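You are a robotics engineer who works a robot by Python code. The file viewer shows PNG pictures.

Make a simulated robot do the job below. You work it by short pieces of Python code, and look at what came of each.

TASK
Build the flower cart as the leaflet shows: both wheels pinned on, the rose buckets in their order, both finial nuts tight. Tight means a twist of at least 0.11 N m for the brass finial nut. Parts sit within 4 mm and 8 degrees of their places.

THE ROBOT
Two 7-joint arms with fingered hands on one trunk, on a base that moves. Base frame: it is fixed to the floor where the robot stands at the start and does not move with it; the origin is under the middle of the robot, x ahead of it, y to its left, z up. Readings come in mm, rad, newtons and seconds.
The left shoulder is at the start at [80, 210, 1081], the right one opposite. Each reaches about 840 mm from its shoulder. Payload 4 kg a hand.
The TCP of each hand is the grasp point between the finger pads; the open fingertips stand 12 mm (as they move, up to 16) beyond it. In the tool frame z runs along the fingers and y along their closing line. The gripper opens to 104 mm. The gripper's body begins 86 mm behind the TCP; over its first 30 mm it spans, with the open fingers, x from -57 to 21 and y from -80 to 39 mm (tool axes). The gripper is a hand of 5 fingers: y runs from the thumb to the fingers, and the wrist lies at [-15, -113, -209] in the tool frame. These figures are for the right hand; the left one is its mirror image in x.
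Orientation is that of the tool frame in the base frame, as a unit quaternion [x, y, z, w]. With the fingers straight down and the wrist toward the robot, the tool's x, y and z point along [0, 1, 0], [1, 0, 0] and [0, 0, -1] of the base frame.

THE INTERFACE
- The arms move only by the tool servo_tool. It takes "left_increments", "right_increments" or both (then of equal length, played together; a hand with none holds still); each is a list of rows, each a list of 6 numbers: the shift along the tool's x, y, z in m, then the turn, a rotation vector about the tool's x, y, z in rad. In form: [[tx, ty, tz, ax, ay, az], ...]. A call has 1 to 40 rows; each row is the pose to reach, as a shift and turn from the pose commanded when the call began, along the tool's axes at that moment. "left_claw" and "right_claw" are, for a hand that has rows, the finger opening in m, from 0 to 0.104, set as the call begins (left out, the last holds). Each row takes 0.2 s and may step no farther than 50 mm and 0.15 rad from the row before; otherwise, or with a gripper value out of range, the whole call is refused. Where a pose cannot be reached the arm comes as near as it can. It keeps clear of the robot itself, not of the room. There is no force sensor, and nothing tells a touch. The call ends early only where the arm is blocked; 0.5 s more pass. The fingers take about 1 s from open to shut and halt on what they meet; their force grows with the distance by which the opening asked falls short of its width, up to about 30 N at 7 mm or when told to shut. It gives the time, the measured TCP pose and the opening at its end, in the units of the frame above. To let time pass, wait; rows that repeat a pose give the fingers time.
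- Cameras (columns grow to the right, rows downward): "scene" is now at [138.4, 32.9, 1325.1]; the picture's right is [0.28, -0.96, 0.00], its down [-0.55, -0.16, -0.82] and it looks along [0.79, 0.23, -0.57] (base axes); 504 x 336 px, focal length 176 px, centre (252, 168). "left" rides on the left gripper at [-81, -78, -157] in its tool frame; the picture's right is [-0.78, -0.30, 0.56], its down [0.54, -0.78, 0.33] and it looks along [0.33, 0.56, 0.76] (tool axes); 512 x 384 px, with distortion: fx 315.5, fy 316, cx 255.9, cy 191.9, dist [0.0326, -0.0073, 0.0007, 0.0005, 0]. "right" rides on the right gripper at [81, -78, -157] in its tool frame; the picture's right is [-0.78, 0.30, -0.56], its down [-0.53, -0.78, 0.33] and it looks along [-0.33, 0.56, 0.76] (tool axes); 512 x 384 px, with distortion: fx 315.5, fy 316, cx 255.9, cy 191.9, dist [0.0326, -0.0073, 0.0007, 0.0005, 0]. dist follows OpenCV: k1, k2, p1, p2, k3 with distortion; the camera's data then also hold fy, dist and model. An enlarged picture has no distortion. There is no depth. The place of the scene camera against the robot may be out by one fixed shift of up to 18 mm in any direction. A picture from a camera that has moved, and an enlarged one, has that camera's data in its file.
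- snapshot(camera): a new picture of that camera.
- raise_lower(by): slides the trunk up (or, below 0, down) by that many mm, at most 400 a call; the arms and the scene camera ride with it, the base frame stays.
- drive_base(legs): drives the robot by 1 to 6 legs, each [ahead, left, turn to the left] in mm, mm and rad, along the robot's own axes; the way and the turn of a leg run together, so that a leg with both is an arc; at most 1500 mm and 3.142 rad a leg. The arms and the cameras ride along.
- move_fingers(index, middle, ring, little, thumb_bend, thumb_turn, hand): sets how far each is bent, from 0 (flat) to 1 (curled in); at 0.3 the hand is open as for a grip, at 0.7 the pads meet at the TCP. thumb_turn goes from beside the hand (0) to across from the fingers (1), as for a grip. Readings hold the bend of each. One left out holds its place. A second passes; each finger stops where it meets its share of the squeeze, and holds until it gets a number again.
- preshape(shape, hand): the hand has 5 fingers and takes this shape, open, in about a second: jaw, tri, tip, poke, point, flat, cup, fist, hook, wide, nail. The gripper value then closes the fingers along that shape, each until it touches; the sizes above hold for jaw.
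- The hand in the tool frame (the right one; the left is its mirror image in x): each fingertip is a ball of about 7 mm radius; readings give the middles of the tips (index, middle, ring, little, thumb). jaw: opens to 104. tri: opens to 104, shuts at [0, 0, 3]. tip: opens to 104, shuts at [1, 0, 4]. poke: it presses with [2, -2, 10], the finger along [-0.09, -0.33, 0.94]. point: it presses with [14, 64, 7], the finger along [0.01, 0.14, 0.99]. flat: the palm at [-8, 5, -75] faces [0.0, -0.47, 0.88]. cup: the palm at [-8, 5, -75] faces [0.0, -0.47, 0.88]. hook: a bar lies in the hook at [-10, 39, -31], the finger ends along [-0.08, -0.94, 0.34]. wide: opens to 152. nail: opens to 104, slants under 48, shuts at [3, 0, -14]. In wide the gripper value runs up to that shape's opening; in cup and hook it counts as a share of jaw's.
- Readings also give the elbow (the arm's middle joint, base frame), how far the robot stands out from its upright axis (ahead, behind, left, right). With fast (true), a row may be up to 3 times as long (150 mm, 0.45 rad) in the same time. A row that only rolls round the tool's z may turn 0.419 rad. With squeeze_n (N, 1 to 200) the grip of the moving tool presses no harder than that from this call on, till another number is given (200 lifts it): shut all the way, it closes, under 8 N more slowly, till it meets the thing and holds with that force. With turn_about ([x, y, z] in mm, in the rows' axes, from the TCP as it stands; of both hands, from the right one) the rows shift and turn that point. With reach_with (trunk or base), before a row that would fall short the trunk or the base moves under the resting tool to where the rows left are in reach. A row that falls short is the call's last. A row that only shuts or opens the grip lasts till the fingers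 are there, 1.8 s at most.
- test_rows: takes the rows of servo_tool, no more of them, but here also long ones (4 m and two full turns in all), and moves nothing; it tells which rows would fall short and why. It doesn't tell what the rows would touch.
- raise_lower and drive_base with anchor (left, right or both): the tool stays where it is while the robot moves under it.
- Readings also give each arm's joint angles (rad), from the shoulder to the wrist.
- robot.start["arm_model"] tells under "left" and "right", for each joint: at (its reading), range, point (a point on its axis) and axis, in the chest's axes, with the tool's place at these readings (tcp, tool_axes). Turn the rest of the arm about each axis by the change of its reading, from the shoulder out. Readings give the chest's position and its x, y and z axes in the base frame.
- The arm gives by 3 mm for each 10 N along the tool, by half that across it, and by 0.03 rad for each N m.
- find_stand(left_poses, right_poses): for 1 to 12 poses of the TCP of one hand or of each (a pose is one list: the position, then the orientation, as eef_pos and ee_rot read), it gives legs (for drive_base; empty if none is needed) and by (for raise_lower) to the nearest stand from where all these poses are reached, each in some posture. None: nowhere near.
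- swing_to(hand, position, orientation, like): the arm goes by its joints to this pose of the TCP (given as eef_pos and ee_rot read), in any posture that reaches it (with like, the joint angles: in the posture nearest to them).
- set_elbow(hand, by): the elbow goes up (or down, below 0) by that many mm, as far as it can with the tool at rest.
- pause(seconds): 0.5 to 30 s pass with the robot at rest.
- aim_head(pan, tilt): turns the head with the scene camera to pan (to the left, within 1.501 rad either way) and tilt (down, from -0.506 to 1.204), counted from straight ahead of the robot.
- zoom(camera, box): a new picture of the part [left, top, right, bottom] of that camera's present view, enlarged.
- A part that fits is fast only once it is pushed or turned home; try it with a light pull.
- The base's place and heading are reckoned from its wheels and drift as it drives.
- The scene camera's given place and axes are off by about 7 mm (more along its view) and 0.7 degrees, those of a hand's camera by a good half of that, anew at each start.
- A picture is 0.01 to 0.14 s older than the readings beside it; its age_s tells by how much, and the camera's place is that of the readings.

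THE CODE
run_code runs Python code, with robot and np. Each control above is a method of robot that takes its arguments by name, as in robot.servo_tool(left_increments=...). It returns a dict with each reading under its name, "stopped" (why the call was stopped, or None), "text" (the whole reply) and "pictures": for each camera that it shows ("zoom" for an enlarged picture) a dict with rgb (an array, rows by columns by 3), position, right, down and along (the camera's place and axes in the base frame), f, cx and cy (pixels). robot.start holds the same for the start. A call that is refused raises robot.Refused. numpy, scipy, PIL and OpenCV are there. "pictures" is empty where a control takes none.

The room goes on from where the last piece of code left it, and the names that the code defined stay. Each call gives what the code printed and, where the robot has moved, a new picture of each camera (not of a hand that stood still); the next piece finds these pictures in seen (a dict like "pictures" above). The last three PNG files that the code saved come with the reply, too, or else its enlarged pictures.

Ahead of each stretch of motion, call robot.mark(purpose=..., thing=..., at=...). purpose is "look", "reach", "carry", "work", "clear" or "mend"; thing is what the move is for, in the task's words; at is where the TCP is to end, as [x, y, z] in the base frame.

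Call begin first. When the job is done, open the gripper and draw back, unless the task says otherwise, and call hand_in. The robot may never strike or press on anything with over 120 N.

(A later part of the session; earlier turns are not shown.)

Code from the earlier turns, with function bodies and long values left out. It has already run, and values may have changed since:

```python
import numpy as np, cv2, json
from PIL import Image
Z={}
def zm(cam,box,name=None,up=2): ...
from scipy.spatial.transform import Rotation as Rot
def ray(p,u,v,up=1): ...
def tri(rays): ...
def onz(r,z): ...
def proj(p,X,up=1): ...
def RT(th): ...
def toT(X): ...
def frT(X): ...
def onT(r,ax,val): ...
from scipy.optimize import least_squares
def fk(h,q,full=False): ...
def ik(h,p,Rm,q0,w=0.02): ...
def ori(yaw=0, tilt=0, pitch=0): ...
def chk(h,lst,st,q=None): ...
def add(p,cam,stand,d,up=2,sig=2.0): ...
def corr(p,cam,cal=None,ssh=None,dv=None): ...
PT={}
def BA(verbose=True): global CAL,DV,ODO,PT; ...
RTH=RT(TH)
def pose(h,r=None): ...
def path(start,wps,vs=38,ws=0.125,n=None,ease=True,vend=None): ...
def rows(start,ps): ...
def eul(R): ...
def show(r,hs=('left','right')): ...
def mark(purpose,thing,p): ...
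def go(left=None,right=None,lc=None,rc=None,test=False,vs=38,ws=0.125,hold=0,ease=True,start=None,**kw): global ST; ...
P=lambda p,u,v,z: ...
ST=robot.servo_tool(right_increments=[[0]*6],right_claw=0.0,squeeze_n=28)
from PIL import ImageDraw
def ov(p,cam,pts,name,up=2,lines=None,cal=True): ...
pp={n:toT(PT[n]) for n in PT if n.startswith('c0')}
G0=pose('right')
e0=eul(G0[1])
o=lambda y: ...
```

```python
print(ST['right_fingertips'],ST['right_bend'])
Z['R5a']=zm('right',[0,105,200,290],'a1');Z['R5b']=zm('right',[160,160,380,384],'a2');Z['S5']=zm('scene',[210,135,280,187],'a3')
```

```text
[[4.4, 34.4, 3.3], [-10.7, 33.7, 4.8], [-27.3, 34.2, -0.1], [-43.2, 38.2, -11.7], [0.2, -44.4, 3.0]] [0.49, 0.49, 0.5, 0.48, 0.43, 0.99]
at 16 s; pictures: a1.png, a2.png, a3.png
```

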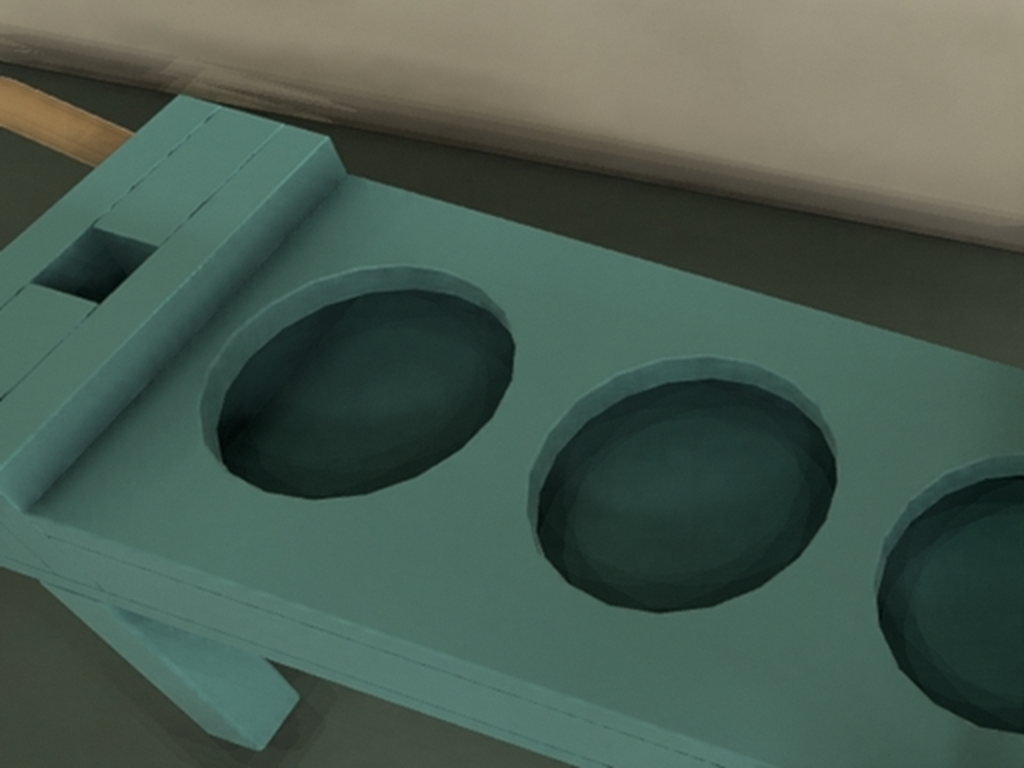

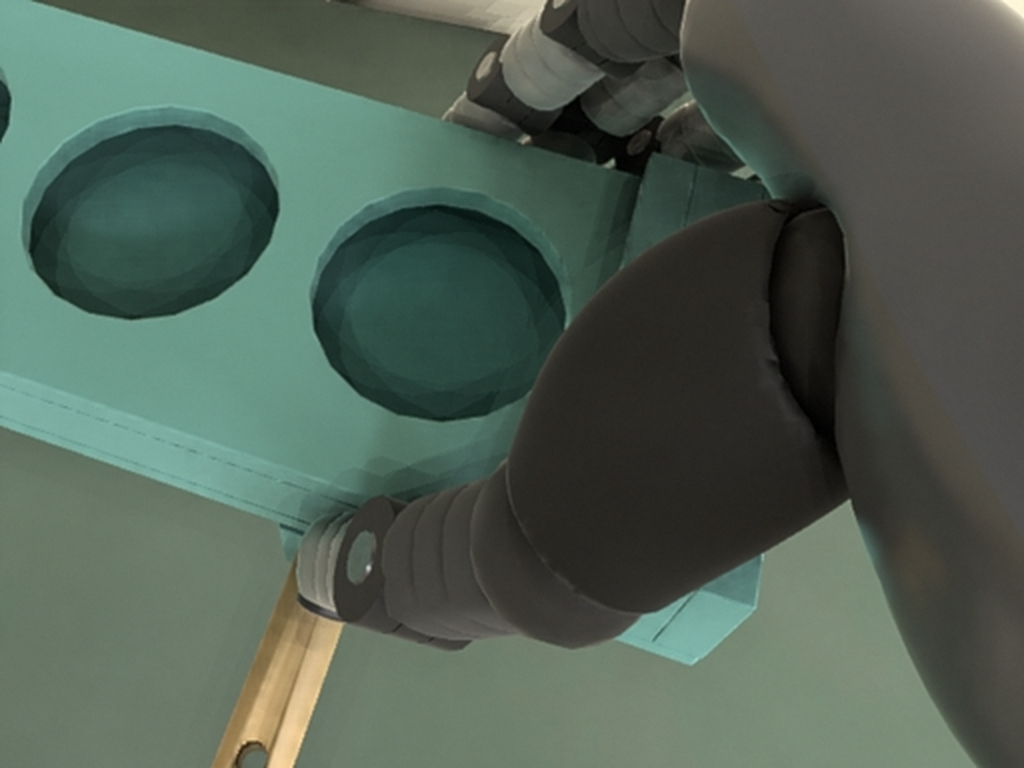

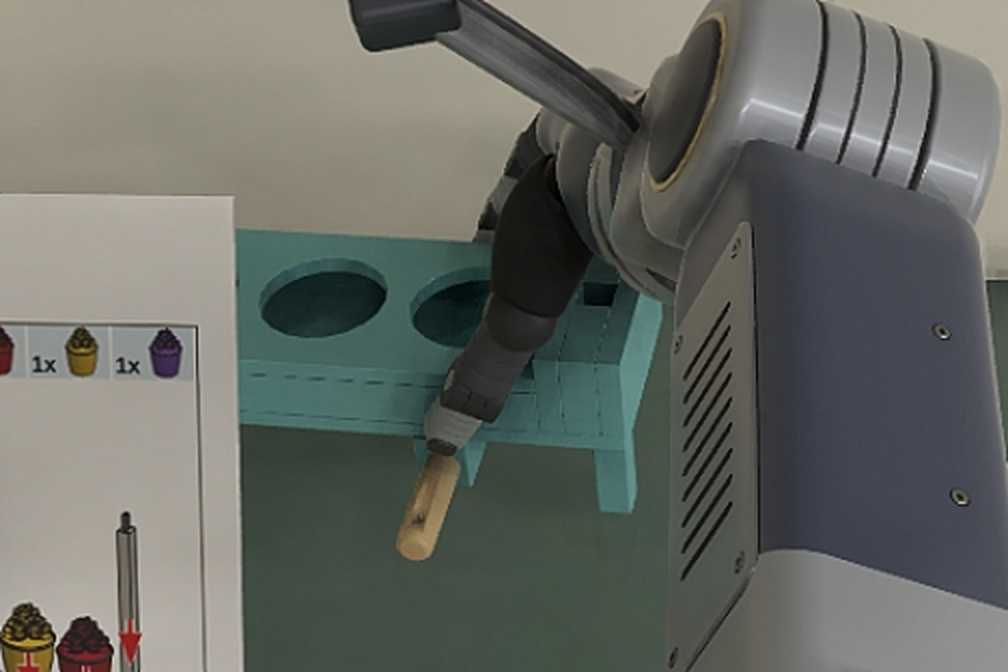

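```python
CM=dict(sF=(-93.4,0,0),sB=(93.4,0,0),FR=(-107.2,-35,0),FL=(-79.7,-35,0),FRn=(-107.2,35,0),FLn=(-79.7,35,0),BL=(107.2,-35,0),BR=(79.7,-35,0),BLn=(107.2,35,0),BRn=(79.7,35,0),hN=(-45,68,-41.5),hF=(-45,-68,-41.5))
def fitpose(obs,p0,R0,model,sigp=None):
    # obs: list of (picture,cam,{name:(u,v)}); table frame
    def f(x):
        R=Rot.from_rotvec(x[3:]).as_matrix()@R0;res=[]
        for p,c,d in obs:
            X=np.array([model[n] for n in d])@R.T+x[:3]
            res.append((proj(corr(p,c),X@RTH.T,2)-np.array(list(d.values()))).ravel()/3)
        if sigp is not None: res.append((x-np.r_[p0,0,0,0])/sigp)
        return np.concatenate(res)
    s=least_squares(f,np.r_[p0,0,0,0],x_scale=[1,1,1,.01,.01,.01])
    R=Rot.from_rotvec(s.x[3:]).as_matrix()@R0
    print('fit',s.x[:3].round(1),'ypr',Rot.from_matrix(R).as_euler('ZYX',degrees=True).round(2),'res px',(3*s.fun).round(0))
    return s.x[:3],R
Rz=lambda a:Rot.from_euler('z',a,degrees=True).as_matrix()
cp0,cR0=fitpose([(Z['R3a'],'right',dict(sF=(679,322),FR=(784,184),FL=(651,146),hN=(287,688),hF=(518,79))),(Z['R3b'],'right',dict(sB=(86,242),BL=(156,52),BR=(320,100),BRn=(5,472)))],np.array([1077,315,890.]),Rz(90),CM)
cp,cR=fitpose([(Z['R5a'],'right',dict(sB=(96,264),BL=(182,96),BR=(330,139))),(Z['R5b'],'right',dict(FL=(654,153),hN=(252,755))),(Z['S5'],'scene',dict(FRn=(619,366),hN=(419,518)))],np.array([1077,255,910.]),Rz(82),CM)
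```

```text
fit [1078.   315.7  891.2] ypr [90.83 -1.92 -0.24] res px [ 0. -0. -1.  0.  1. -1. -0.  0. -1.  0.  1.  0. -0. -1.  1.  0. -1.  1.]
fit [1073.3  260.1  913.9] ypr [80.78  3.53  0.82] res px [ 2.  0. -1. -0. -0. -1. -1. -0.  2.  1.  1. -1. -4.  1.]
at 16 s; pictures: none, as the robot has not moved
```

```python
go(right=[([1010,142,900],o(-32)),([920,126,899],o(-55)),([820,135,897],o(-77)),([738,146,893],o(-88)),([727,147,884],o(-89),10),([726,147,872.5],o(-89),8)],vs=30,ws=0.11)
print(ST['right_fingertips'])
```

```text
19 rows
right [725.4 148.8 873.2] [-88.1  28.9   4.5] w 64.0 q [-1.83  0.9   1.3   1.57 -1.73 -1.64  2.06] elb [341. 157. 967.]
  err [-0.6  1.8  0.7] [-0.06 -0.7   0.04]
[[6.3, 33.7, 4.2], [-10.7, 33.7, 4.8], [-27.0, 34.2, 1.2], [-43.2, 38.2, -11.7], [0.1, -43.8, 3.6]]
at 20 s; pictures: scene, right
```

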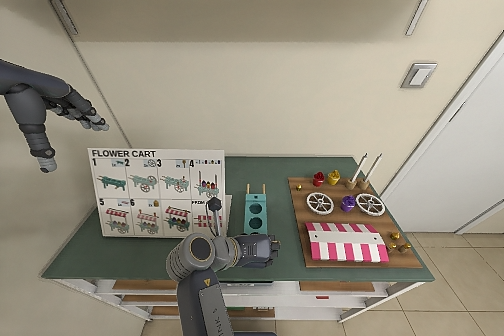

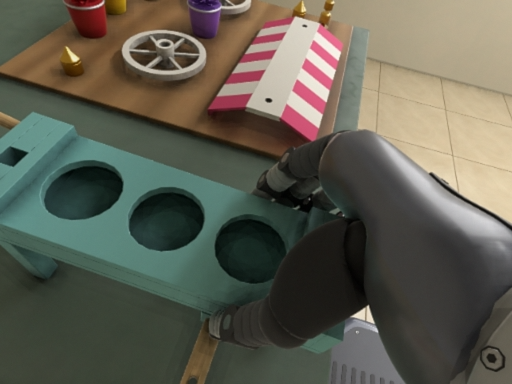

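```python
Z['R6a']=zm('right',[0,0,220,130],'a1');Z['R6b']=zm('right',[190,0,380,165],'a2');Z['R6c']=zm('right',[0,105,200,290],'a3')
Z['R6d']=zm('right',[160,160,380,384]);Z['S6']=zm('scene',[215,178,305,238])
```

```text
at 20 s; pictures: a1.png, a2.png, a3.png
```

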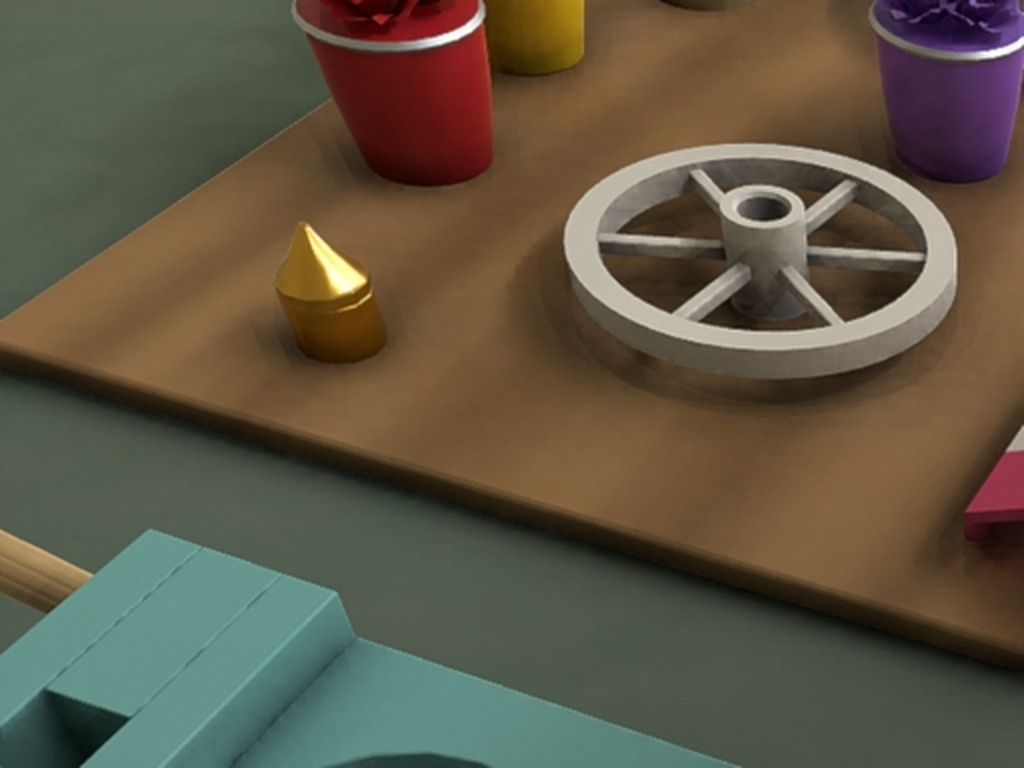

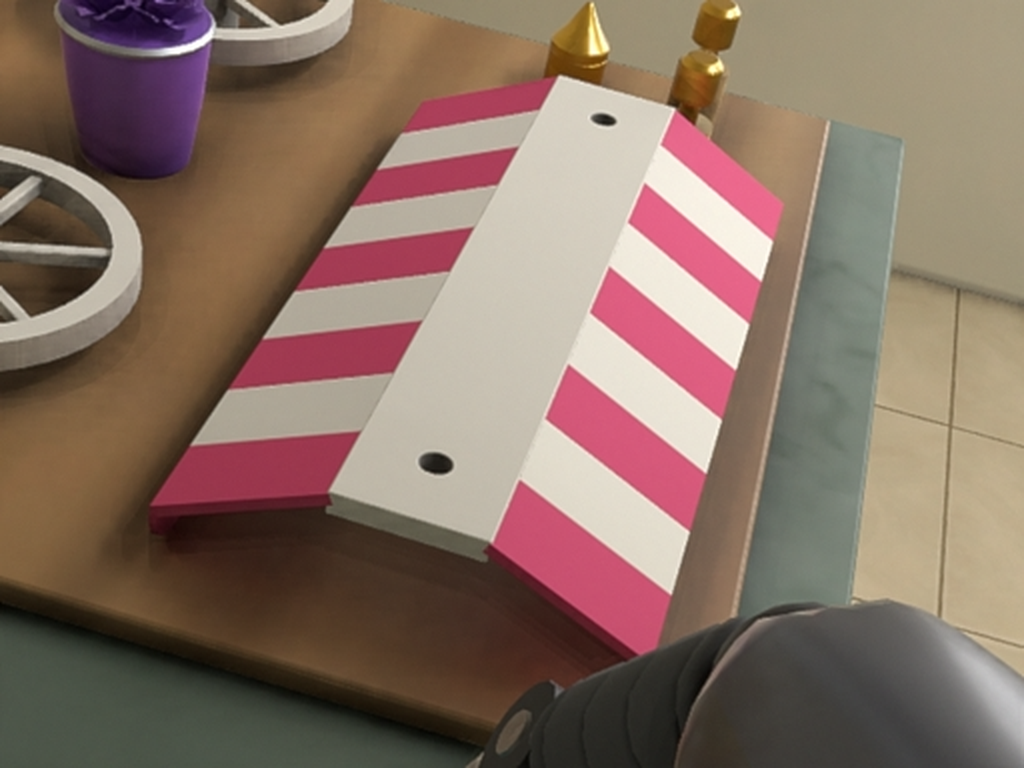

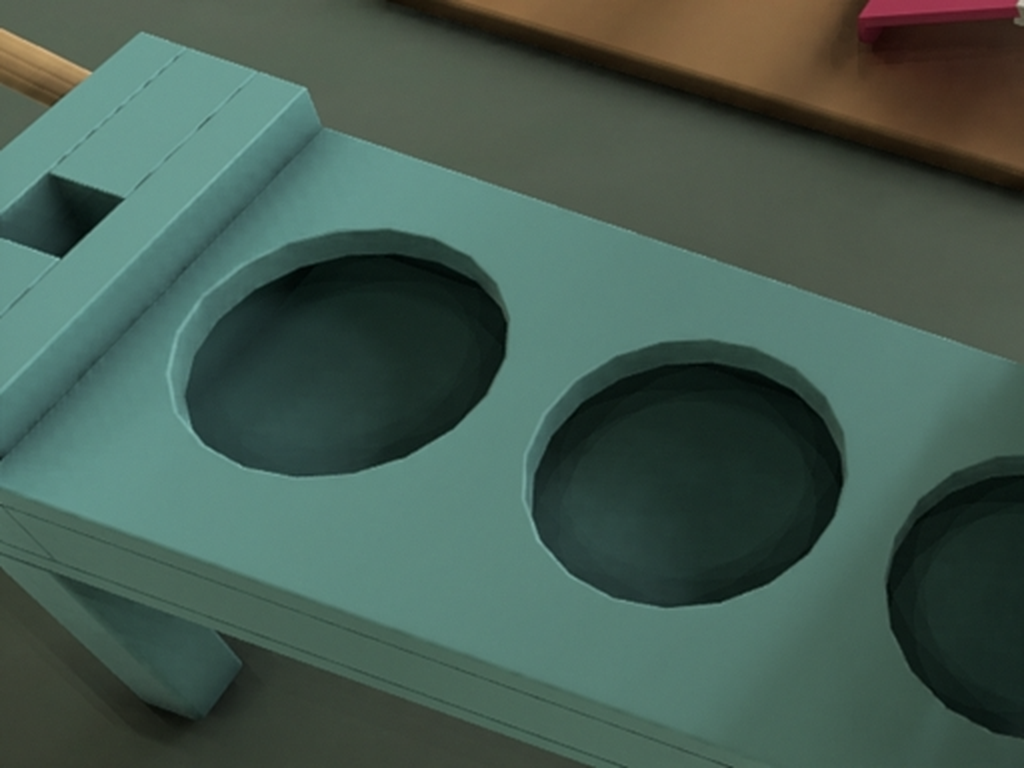

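```python
add(Z['R6a'],'right',1,dict(nutL=(304,223),whL=(763,205)))
add(Z['R6b'],'right',1,dict(aHL=(436,463),aHR=(603,120),rLF=(329,492),rLN=(490,544),rRF=(559,75),rRN=(675,109),aFL=(150,507),aFR=(422,101),nutR=(590,2),tNR=(828,121),pin1=(702,59)))
BA()
cp,cR=fitpose([(Z['R6c'],'right',dict(sB=(56,217),BL=(142,32),BR=(305,89)))],np.array([780,150,890.]),Rz(0),CM,sigp=np.array([20,20,3,.02,.1,.1]))
a=corr(Z['R6a'],'right');h=toT(PT['whL']);print('hub',h)
def edgefit(obs,f_model,x0):
    pass
# wheel: sizes from rays
def dist_axis(p,u,v,c):
    o,d=ray(p,u,v,2);o=toT(o);d=toT(d);n=np.array([-d[1],d[0]]);n/=np.linalg.norm(n);t=((c[:2]-o[:2])@d[:2])/(d[:2]@d[:2])
    return round(float((c[:2]-o[:2])@n),1),round(float(o[2]+t*d[2]),1)
print('rim',dist_axis(a,565,240,h),dist_axis(a,957,255,h),'inner',dist_axis(a,598,238,h),dist_axis(a,927,250,h),'hub',dist_axis(a,720,203,h),dist_axis(a,805,208,h),'bore',dist_axis(a,737,204,h),dist_axis(a,791,207,h),'hubfoot',dist_axis(a,730,297,h),dist_axis(a,809,303,h))
n=toT(PT['nutL']);print('nut',dist_axis(a,276,282,n),dist_axis(a,371,279,n),dist_axis(a,297,338,n),dist_axis(a,387,334,n))
ov(Z['R6d'],'right',{k:cp+cR@np.array(v) for k,v in CM.items()},'a1');ov(Z['S6'],'scene',{k:cp+cR@np.array(v) for k,v in CM.items()},'a2')
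```

```text
rms 0.42 bad [('nutR', 'scene', [-2.2, 0.2])]
left [ 1.4  0.  -3. ] [-0.1   0.06  0.03] sd [1.8 1.6 2. ] [0.16 0.14 0.17]
right [ 1.6  1.5 -3.1] [-0.1   0.16  0.22] sd [1.2 1.1 1.7] [0.13 0.14 0.13]
scene [-4.6  7.9 11.3] [-0.2  -0.   -0.13] sd [2.  2.3 2.2] [0.15 0.14 0.15]
odo [-0.6  -3.74 -0.01]
aHR [ 754.7 -228.   839.8] [1.5 2.7 2.8]
aHL [758.5 -42.1 839.4] [1.2 2.  2.7]
nutL [987.5 -33.5 837.3] [2.  1.5 2.8]
whL [905.4 -98.6 833.6] [1.8 2.  2.8]
tNL [679.3  -1.2 806.8] [3.1 2.2 4.6]
tFL [1057.5    2.5  807.1] [2.4 1.6 3.4]
rRN [ 735.4 -248.5  839.5] [1.5 2.9 2.8]
rRF [ 773.2 -249.2  839.8] [1.6 2.8 2.8]
rLN [740.2 -21.1 838.1] [1.1 2.  2.7]
rLF [777.6 -21.7 839. ] [1.1 1.9 2.7]
aFL [819.4 -23.5 818.9] [1.3 1.9 2.9]
pin1 [ 731.4 -268.8  847.2] [1.6 2.9 2.8]
nutR [ 774.9 -314.   838.2] [1.7 3.1 3. ]
whR [ 902.6 -289.6  834.6] [2.3 2.9 3.2]
tNR [ 683.7 -348.2  807.4] [1.7 3.4 3.2]
aFR [ 815.1 -250.7  820.6] [1.7 2.8 3. ]
pin2 [ 732.1 -313.4  846.7] [2.2 3.2 3.3]
post1 [1006.7 -256.4  986.9] [4.8 2.8 3.2]
post2 [1006.7 -311.1  987.2] [4.7 3.  3.2]
c0sF [1077.   221.7  889.3] [1.4 1.  2.7]
c0FR [1112.4  208.2  888.5] [1.6 1.1 2.7]
c0FL [1111.9  235.8  889.3] [1.6 1.1 2.8]
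c0sB [1074.8  407.9  895.1] [1.  1.4 2.5]
c0BL [1109.2  421.9  895.6] [1.1 1.6 2.5]
c0BR [1109.5  394.6  894.9] [1.2 1.6 2.6]
c0hN [1009.   270.1  849.1] [1.  1.  2.6]
lfTR [ 913.2  250.8 1061.9] [1.2 1.  2.4]
lfFr [ 896.5  259.9 1036.6] [1.1 1.  2.5]
c0hF [1150.9  273.5  839.8] [ 7.   5.3 12.4]
fit [776.1 152.3 890.6] ypr [-0.04 -2.51 -0.64] res px [-0. -1. -1.  1.  1.  1. -1.  0.  1. -2. -1. -0.]
hub [905.39 -98.63 833.6 ]
rim (-48.8, 827.3) (50.2, 824.1) inner (-40.9, 826.9) (42.2, 824.4) hub (-10.0, 834.3) (11.1, 833.3) bore (-5.8, 834.0) (7.6, 833.4) hubfoot (-10.3, 808.1) (10.3, 806.3)
nut (-10.1, 824.4) (10.0, 821.9) (-10.2, 809.6) (9.6, 807.1)
at 20 s; pictures: a1.png, a2.png
```

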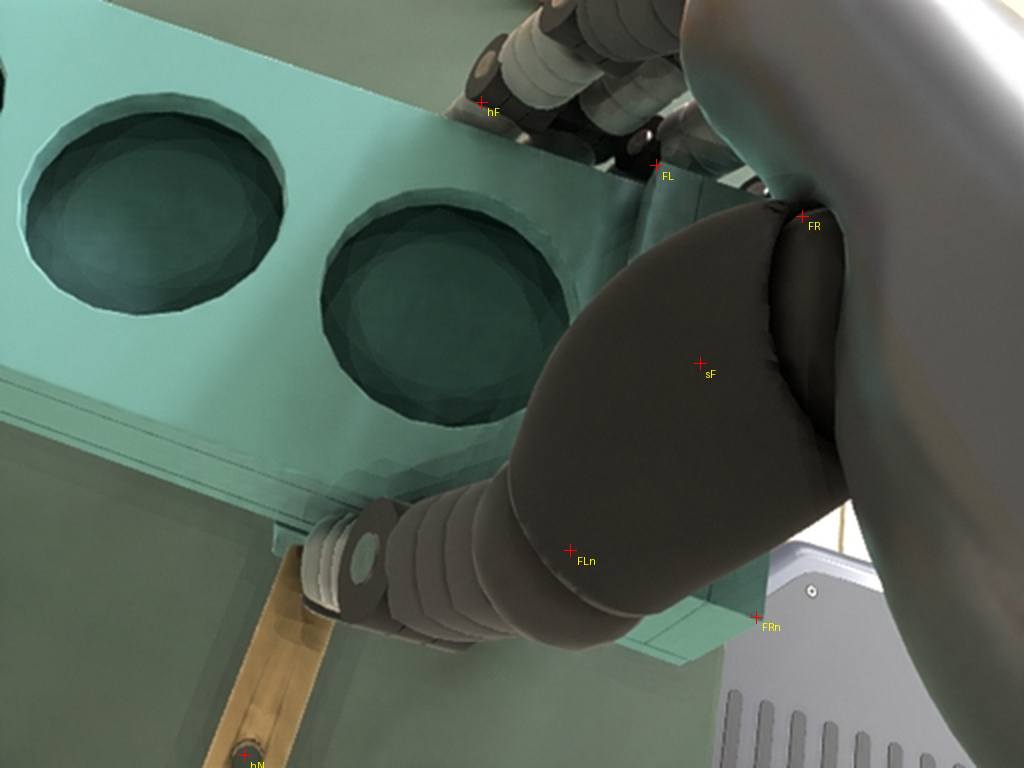

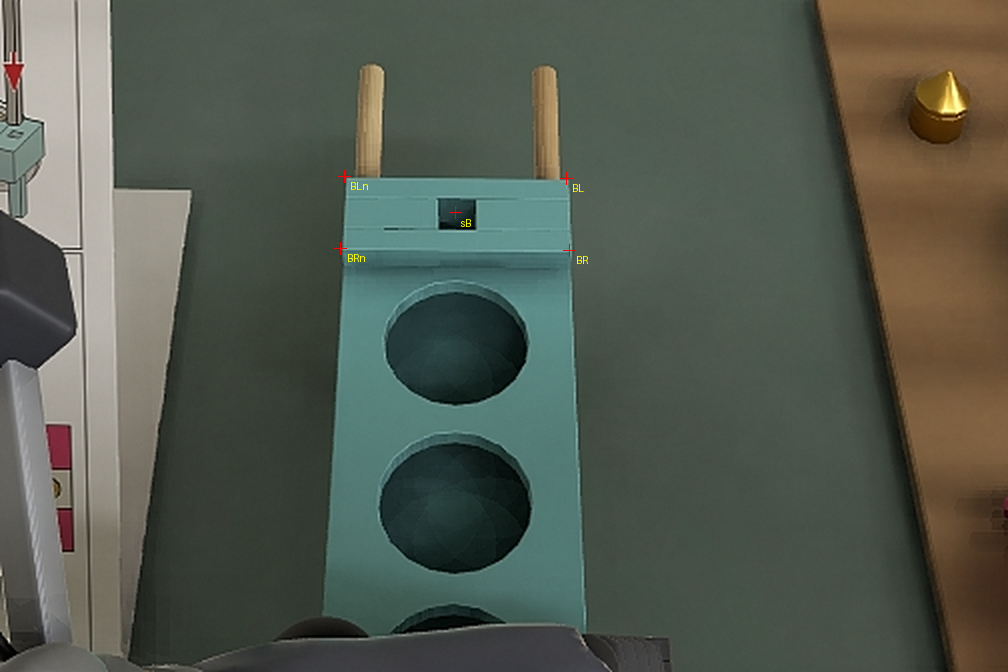

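```python
def PZ(p,cam,u,v,z): return toT(onz(ray(corr(p,cam),u,v,2),z))
wR=toT(PT['whR']);wL=toT(PT['whL'])
for uv in [(741,552),(803,583),(812,683),(757,741),(699,699),(689,606)]:
    d=PZ(Z['R2tray'],'right',*uv,822)-wR;print('R',np.degrees(np.arctan2(d[1],d[0])).round(1),end=' ')
print()
for uv in [(423,364),(350,417),(347,519),(499,418)]:
    d=PZ(Z['R2tray'],'right',*uv,822)-wL;print('L',np.degrees(np.arctan2(d[1],d[0])).round(1),end=' ')
print()
a=corr(Z['R6a'],'right')
e=PZ(Z['R6a'],'right',500,492,807);print('tray edge',e,onT(ray(a,495,516,2),1,e[1]+1))
print('purple',tri([ray(corr(Z['R6b'],'right'),135,25,2),ray(corr(Z['S2tray'],'scene'),394,297,2)]))
print(toT(tri([ray(corr(Z['R6b'],'right'),135,25,2),ray(corr(Z['S2tray'],'scene'),394,297,2)])[0]))
g=pose('right')
w1=[(g[0]+[-5,0,70],g[1]),([790,10,990],ori(-35,10,0)),([850,-180,960],ori(25,-15)),([885,-282,885],ori(60,-32))]
go(right=w1+[([903,-290,832],ori(60,-32))],test=True)
go(right=w1+[([903,-290,832],ori(60,-32)),([880,-260,930],ori(50,-20)),([790,-100,950],ori(15,25,10)),([740,40,875],ori(0,58)@Rot.from_rotvec([0,0,0]).as_matrix())],test=True)
go(left=[([680,330,1080],ori(-45,20)),([670,165,950],ori(-90,40)),([678,152,880],ori(-90,40))],test=True)
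st=np.array([341,149,1159.])
def Ry(a): return Rot.from_euler('y',a,degrees=True).as_matrix()
chk('right',[('mid',[790,10,990],ori(-35,10,0)),('mid',[850,-180,960],ori(25,-15)),('pick',[903,-290,832],ori(60,-32)),('mid',[790,-100,950],ori(15,25,10)),('place',[740,60,875],Ry(-20)@ori(0,58))],st,np.array(ST['right_joint angles']))
chk('left',[('mid',[680,330,1080],ori(-45,20)),('grip',[678,152,880],ori(-90,40))],st,np.array(ST['left_joint angles']))
```

```text
R 23.2 R -36.2 R -94.4 R -155.0 R 147.1 R 87.2 
L 23.5 L 85.2 L 144.0 L -40.6 
tray edge [924.14   1.66 807.  ] [926.6    2.66 799.96]
purple (array([897.51, 170.43, 844.66]), array([0.15, 0.15]))
[ 892.26 -196.1   844.66]
32 rows: every row is in reach
right fingertips at the last pose, as now bent (base frame): [[944.0, 121.0, 821.0], [959.0, 119.0, 830.0], [971.0, 117.0, 841.0], [978.0, 121.0, 860.0], [939.0, 43.0, 825.0]]
50 rows: every row is in reach
right fingertips at the last pose, as now bent (base frame): [[694.0, 347.0, 875.0], [697.0, 338.0, 861.0], [701.0, 328.0, 849.0], [713.0, 312.0, 842.0], [623.0, 312.0, 871.0]]
20 rows: left hand would fall short: row 12, 13, 14, 15, 16, 17, 18, 19, 20 (row 12: the arm would meet the other arm; short by 14.0 mm and 0.07 rad; the last pose is in reach with the trunk moved by -100.0 mm; with reach_with the robot looks for a place from which the rows are in reach)
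left fingertips at the last pose, as now bent (base frame): [[582.0, 351.0, 874.0], [595.0, 355.0, 884.0], [605.0, 358.0, 898.0], [604.0, 361.0, 922.0], [540.0, 460.0, 878.0]]
right mid          e=  0.0 0.00 [-1.21  1.04  1.03  2.08 -1.13 -1.61  0.11] elb [492. 180. 998.] wr [ 668.   33. 1193.]
right mid          e=  0.0 0.00 [-0.35  1.01  1.02  1.82 -0.38 -1.84 -1.38] elb [647.  38. 991.] wr [ 730. -192. 1166.]
right pick         e=  0.0 0.00 [ 0.1   0.89  1.1   1.25  0.06 -1.65 -2.27] elb [646. -67. 963.] wr [ 761. -339. 1017.]
right mid          e=  0.1 0.00 [ 0.07  0.52  0.62  1.94  0.63 -2.01 -0.35] elb [555. -61. 891.] wr [ 671. -227. 1112.]
right place        e=  0.0 0.00 [ 0.13 -0.29  0.16  1.96  1.33 -1.08 -0.4 ] elb [315. -45. 877.] wr [ 600. -125.  928.]
left mid          e=  0.0 0.00 [ 1.04  1.47 -0.73  2.38  1.53 -1.78  0.31] elb [ 557.  621. 1116.] wr [ 559.  370. 1282.]
left grip         e=  0.1 0.00 [ 0.82  1.05 -2.04  2.34  0.19 -1.01  0.  ] elb [ 587.  563. 1019.] wr [ 555.  265. 1050.]
at 20 s; pictures: scene
```

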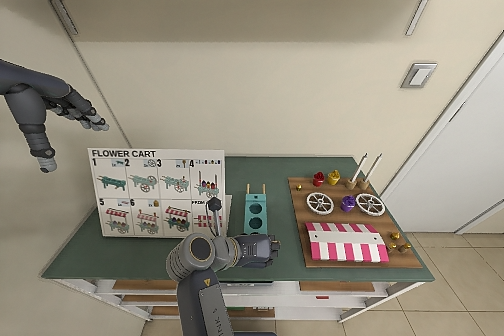

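```python
mark('clear','cart body',g[0]+[-5,0,60])
ST=robot.servo_tool(right_increments=[[0]*6],right_claw=0.092)
mark('reach','wheel',[885,-280,892])
go(right=[(g[0]+[-8,0,55],g[1],25),([790,20,985],ori(-38,12,0)),([850,-175,960],ori(22,-14)),([886,-279,892],ori(55,-32))],vs=40,ws=0.135)
ST=robot.preshape(shape='tip',hand='right');print(ST['right_fingertips'],ST['right_bend'],ST['right_grip_width'])
```

```text
30 rows
right [ 884.5 -281.   891. ] [ 54.5 -31.7  -0.2] w 92.4 q [-0.02  1.09  1.32  1.48 -0.22 -1.77 -2.31] elb [ 686.  -26. 1013.]
  err [-1.5 -2.  -1. ] [ 0.05  0.36 -0.61]
[[0.9, 55.9, 2.4], [-9.1, -3.2, -46.1], [-26.2, -8.2, -51.5], [-36.4, -8.7, -56.4], [-0.1, -59.4, 2.2]] [0.31, 0.92, 0.93, 0.93, 0.33, 0.98] 96.5
at 29 s; pictures: scene, right
```

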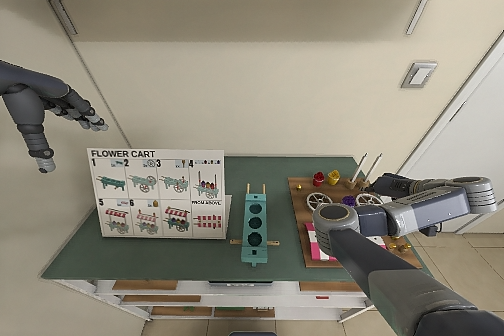

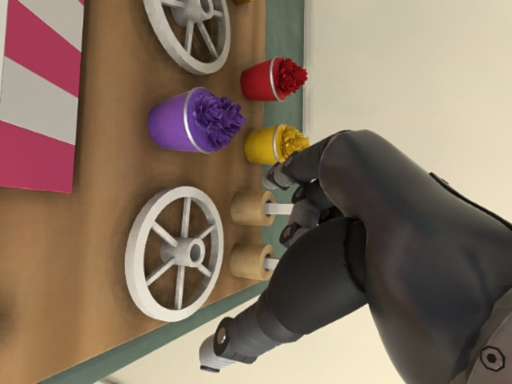

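```python
Z['R7a']=zm('right',[110,175,290,330],'a1');Z['R7b']=zm('right',[0,0,320,240],'a2');Z['S7']=zm('scene',[215,212,305,272],'a3');Z['S7b']=zm('scene',[215,178,305,238])
```

```text
at 32 s; pictures: a1.png, a2.png, a3.png
```

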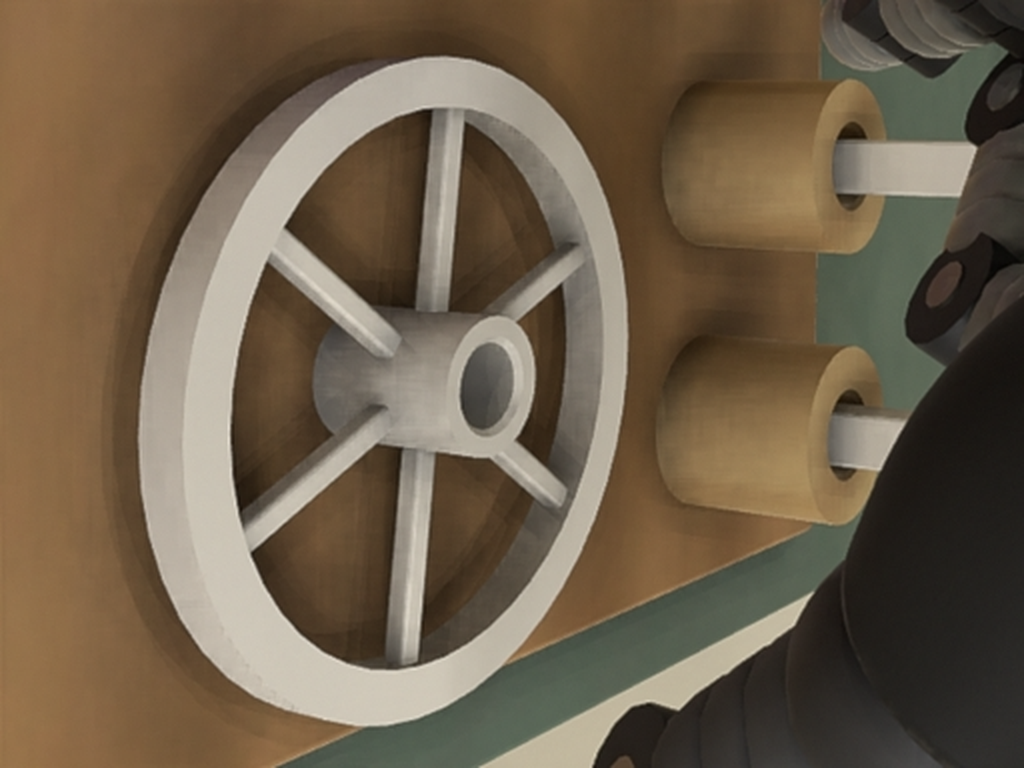

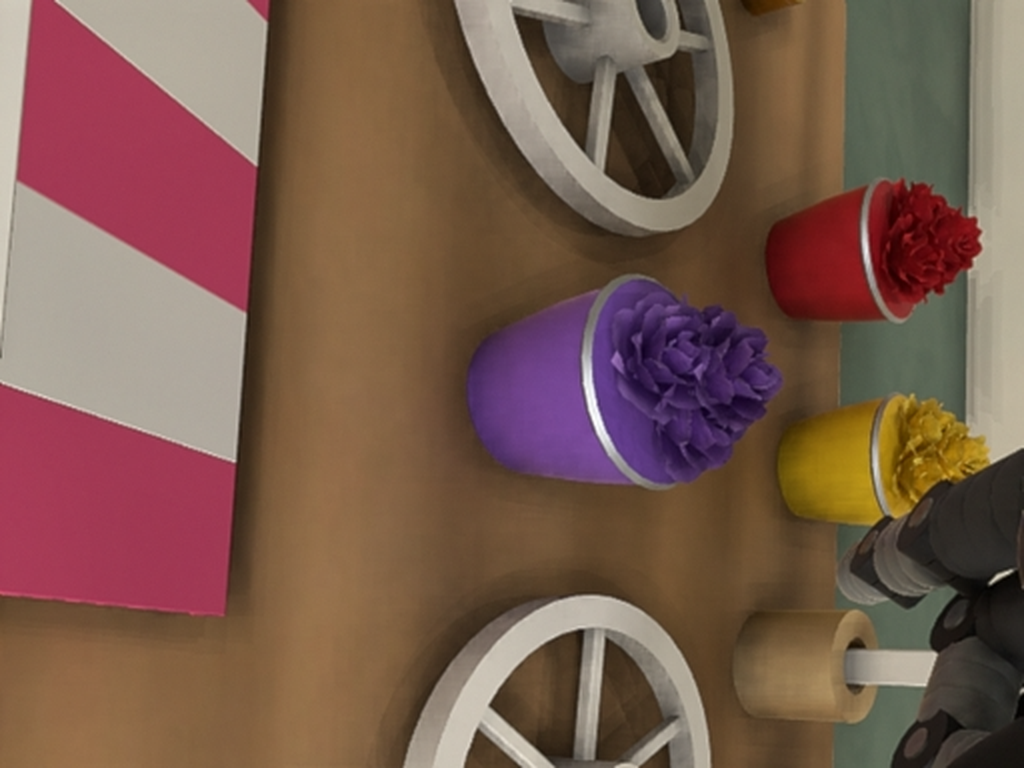

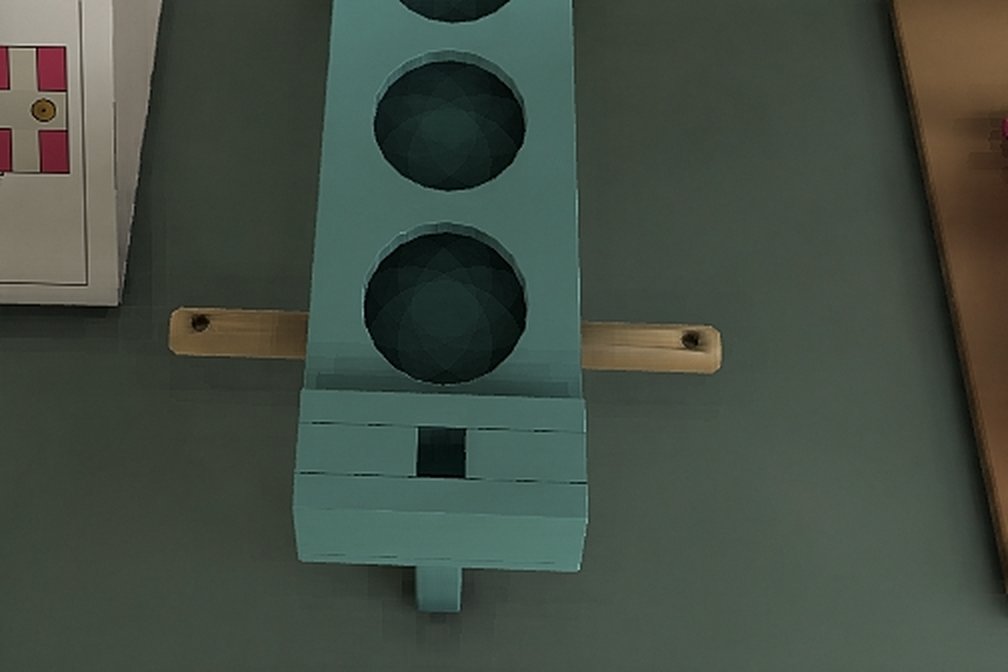

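```python
add(Z['R7a'],'right',1,dict(whR=(492,386)));add(Z['R7b'],'right',1,dict(aFR=(223,611)))
BA(['whR','whL','aFR','tNR','aHL'])
cp,cR=fitpose([(Z['S7'],'scene',dict(sF=(441,453),FL=(585,399),FLn=(301,390),FR=(588,517),FRn=(294,508),hN=(200,322),hF=(691,340)))],cp,cR,CM,sigp=np.array([20,20,2,.005,.01,.1]))
wR=toT(PT['whR']);print(wR,PZ(Z['R7a'],'right',492,386,wR[2]))
Rw=ori(55,-32);gp=wR+[0,0,-5]-Rw@[0.5,0,4]
mark('reach','wheel',gp)
go(right=[(gp+[-3,2,20],Rw)],rc=40,vs=16)
Z['t']=zm('right',[170,170,330,300],'a1')
```

```text
rms 0.42 bad [('nutR', 'scene', [-2.2, 0.2])]
left [ 1.5  0.  -3.1] [-0.1   0.07  0.03] sd [1.7 1.6 1.9] [0.16 0.14 0.16]
right [ 1.7  1.6 -3. ] [-0.11  0.17  0.22] sd [0.8 0.9 1.3] [0.11 0.12 0.11]
scene [-4.4  8.  10.9] [-0.2   0.   -0.13] sd [1.7 2.1 1.6] [0.14 0.14 0.13]
odo [-0.31 -3.63 -0.01]
aHL [758.3 -42.5 839. ] [1.1 1.  1.6]
whL [905.4 -99.1 833.2] [1.4 0.8 1.6]
whR [ 902.9 -290.8  833.8] [1.6 0.7 1.6]
tNR [ 683.4 -348.7  807.1] [1.6 1.2 1.6]
aFR [ 814.7 -250.6  820.5] [1.3 0.8 1.5]
fit [777.9 152.2 889.9] ypr [-1.08 -2.12 -0.55] res px [ 0. -0. -1.  1.  1.  1. -1.  1. -1.  0. -0. -0.  3. -3.  0. -0. -1.  1.  2. -1.]
[ 902.88 -290.78  833.81] [ 902.79 -291.07  833.81]
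5 rows
right [ 898.4 -288.4  852.1] [ 55.5 -31.8   0.1] w 35.0 q [ 0.01  1.04  1.35  1.36 -0.18 -1.67 -2.35] elb [ 679.  -35. 1005.]
  err [-0.1 -0.6 -0.4] [0.2  0.07 0.55]
at 34 s; pictures: scene, right, a1.png
```

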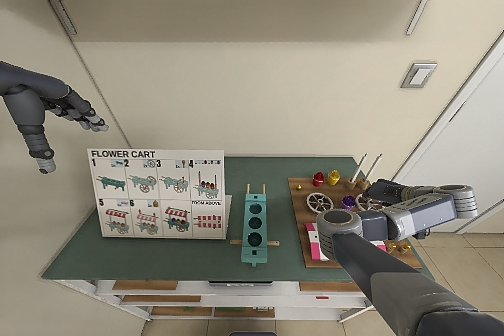

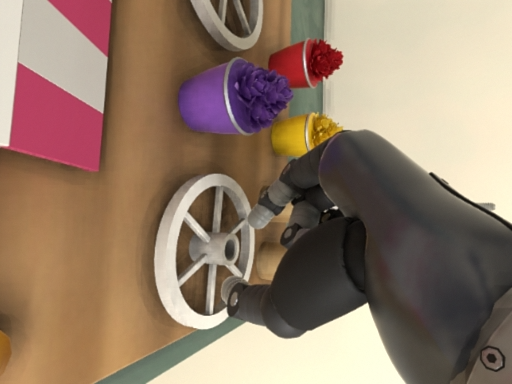

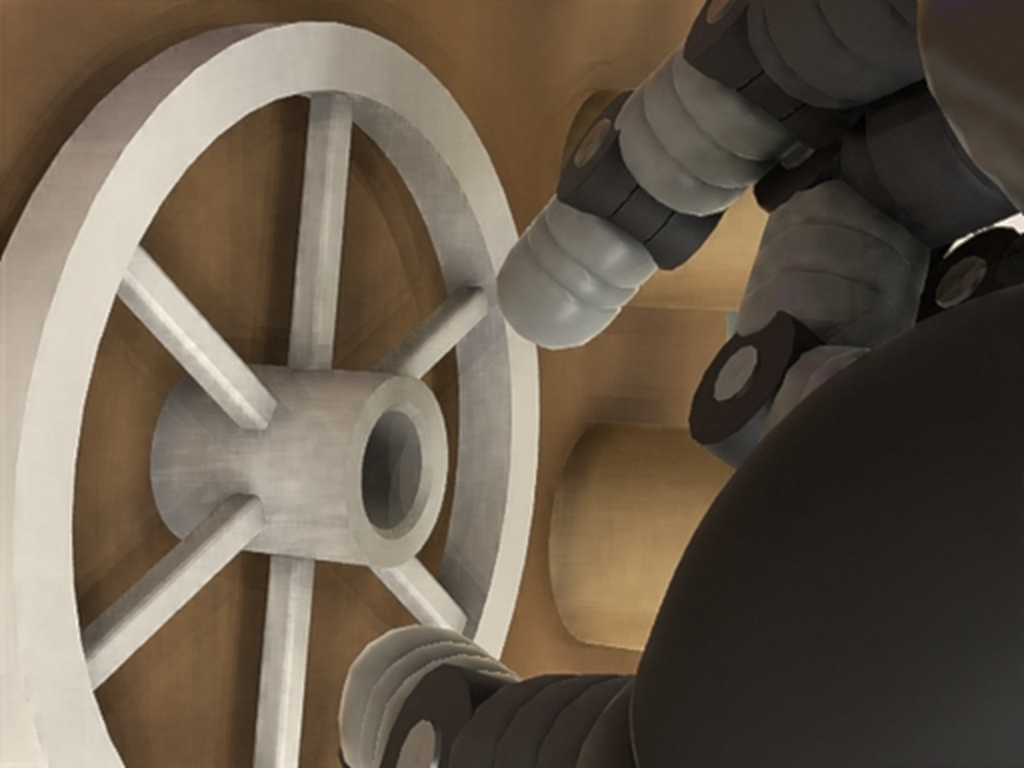

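```python
def circ(c,n,r,N=40):
    n=np.asarray(n,float);n=n/np.linalg.norm(n);a=np.cross(n,[0.3,0.5,0.81]);a/=np.linalg.norm(a);b=np.cross(n,a);t=np.linspace(0,2*np.pi,N)
    return np.asarray(c)+r*(np.outer(np.cos(t),a)+np.outer(np.sin(t),b))
def tips(h,r=None):
    r=ST if r is None else r;p,R=pose(h,r);return p+np.array(r[h+'_fingertips'])@R.T
def balls(h,p,cam,idx=(0,4),rad=7):
    c=toT(corr(p,cam)['position']);return [circ(t,t-c,rad) for t in tips(h)[list(idx)]]
print(ST['right_fingertips'])
Z['R8']=Z['t']
hub=PZ(Z['R8'],'right',397,471,wR[2]);print(hub)
ov(Z['R8'],'right',{'hub':wR},'a1',lines=balls('right',Z['R8'],'right')+[circ(wR,[0,0,1],10.5),circ(wR-[0,0,26],[0,0,1],10.5),circ(wR-[0,0,9],[0,0,1],49.5,80),circ(wR-[0,0,9],[0,0,1],41.5,80)])
```

```text
[[0.8, 18.9, 2.7], [-9.1, -3.8, -49.3], [-24.8, -7.2, -55.4], [-35.5, -7.5, -61.6], [0.3, -22.7, 2.0]]
[ 904.25 -293.    833.81]
at 34 s; pictures: a1.png
```

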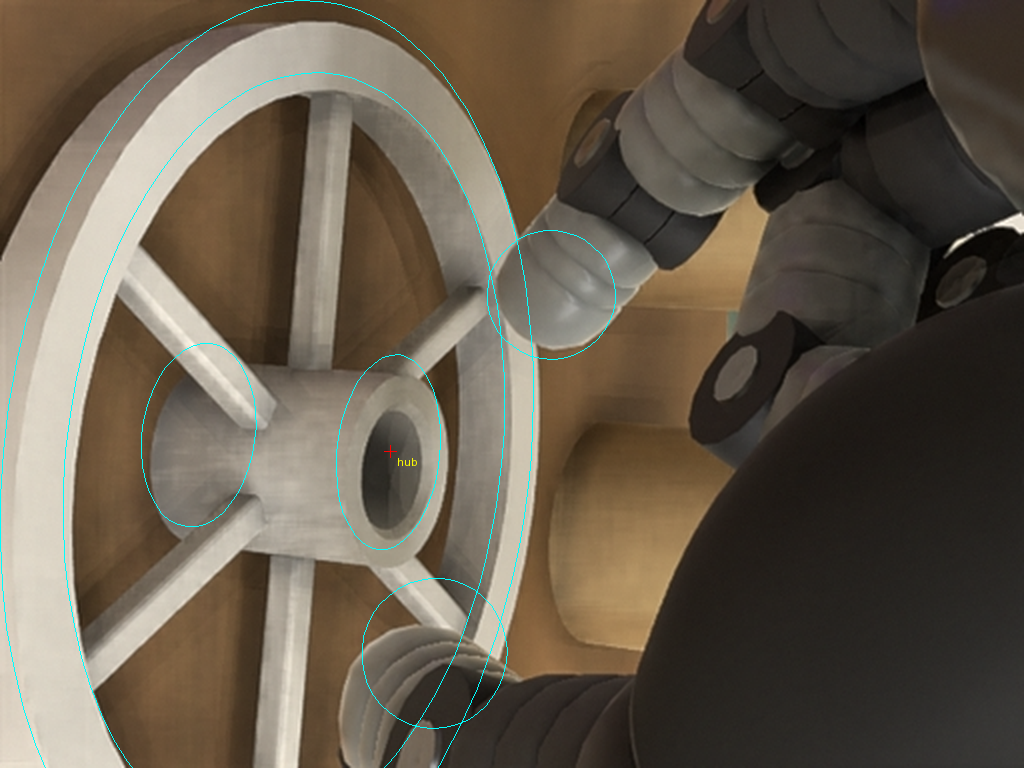

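```python
r=robot.zoom(camera='right',box=[170,170,330,310]);print(r.keys());print(r['text'])
p=r['pictures']['zoom']
print(p['position'],Z['R8']['position'],seen['right']['position'],p['along'],Z['R8']['along'])
r2=robot.snapshot(camera='right');print(r2['text'])
ov(p,'right',{'hub':wR},'a1',lines=balls('right',p,'right')+[circ(wR,[0,0,1],10.5)])
```

```text
dict_keys(['stopped', 'text', '2.76 times; it has an f, cx and cy of its own', 'pictures'])
2.76 times; it has an f, cx and cy of its own
[776.3  41.1 941.8] [776.3  41.1 941.8] [776.3  41.1 941.8] [ 0.78  0.41 -0.47] [ 0.78  0.41 -0.47]
taken
at 34 s; pictures: a1.png
```

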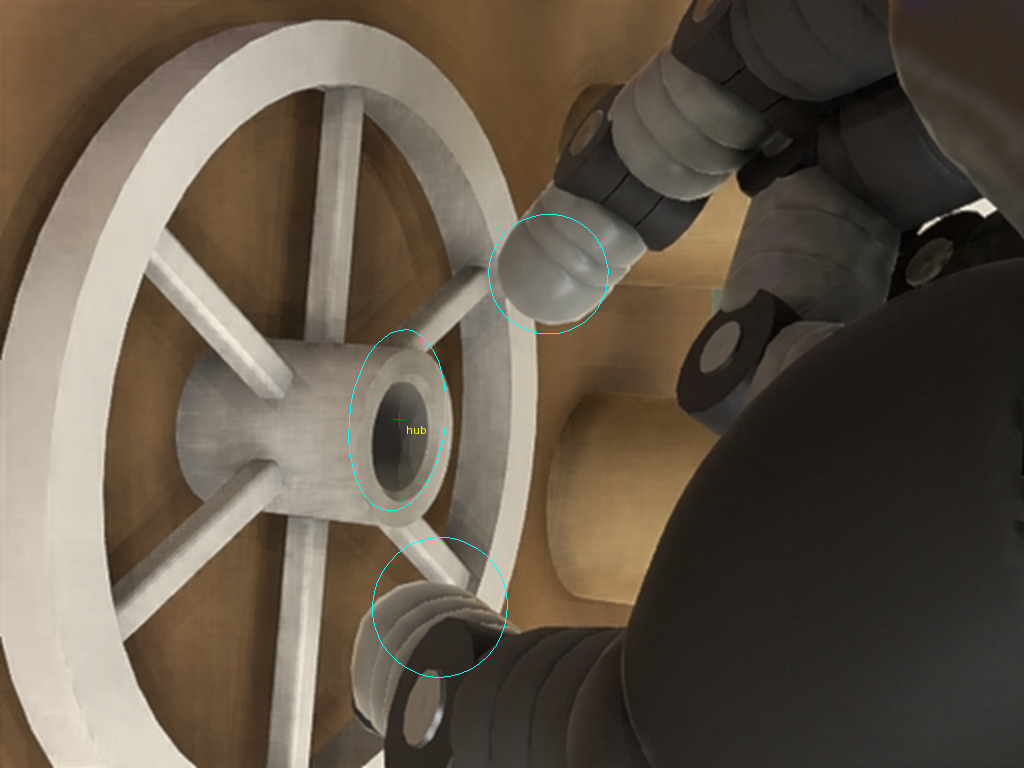

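```python
def toolcam(p,h):
    # picture expressed in the tool frame (nominal mount + calibration)
    s=1 if h=='right' else -1
    q=dict(p);q.update(position=np.array([81.*s,-78,-157]),right=np.array([-0.7751,0.2979*s,-0.5573*s]),down=np.array([-0.5355*s,-0.7778,0.3291]),along=np.array([-0.3354*s,0.5534,0.7624]));return q
pp,RR=pose('right');c=seen['right']
print(RR.T@(toT(c['position'])-pp),RR.T@toT(c['right']),RR.T@toT(c['down']),RR.T@toT(c['along']))
def ovtool(p,h,T,name):
    q=corr(toolcam(p,h),h);im=Image.fromarray(p['rgb']);im=im.resize((im.width*2,im.height*2),Image.LANCZOS);d=ImageDraw.Draw(im)
    for t in T: d.line([tuple(x) for x in proj(q,circ(t,np.array(t)-q['position'],7),2)],fill=(0,255,255))
    im.save(name+'.png')
ovtool(Z['R3a'],'right',[[0.1,-58.5,2.0]],'a1')
ovtool(Z['R5b'],'right',[[0.2,-44.4,3.0],[4.4,34.4,3.3]],'a2')
```

```text
[  80.68  -77.77 -155.85] [-0.78  0.3  -0.55] [-0.53 -0.78  0.33] [-0.33  0.55  0.76]
at 34 s; pictures: a1.png, a2.png
```

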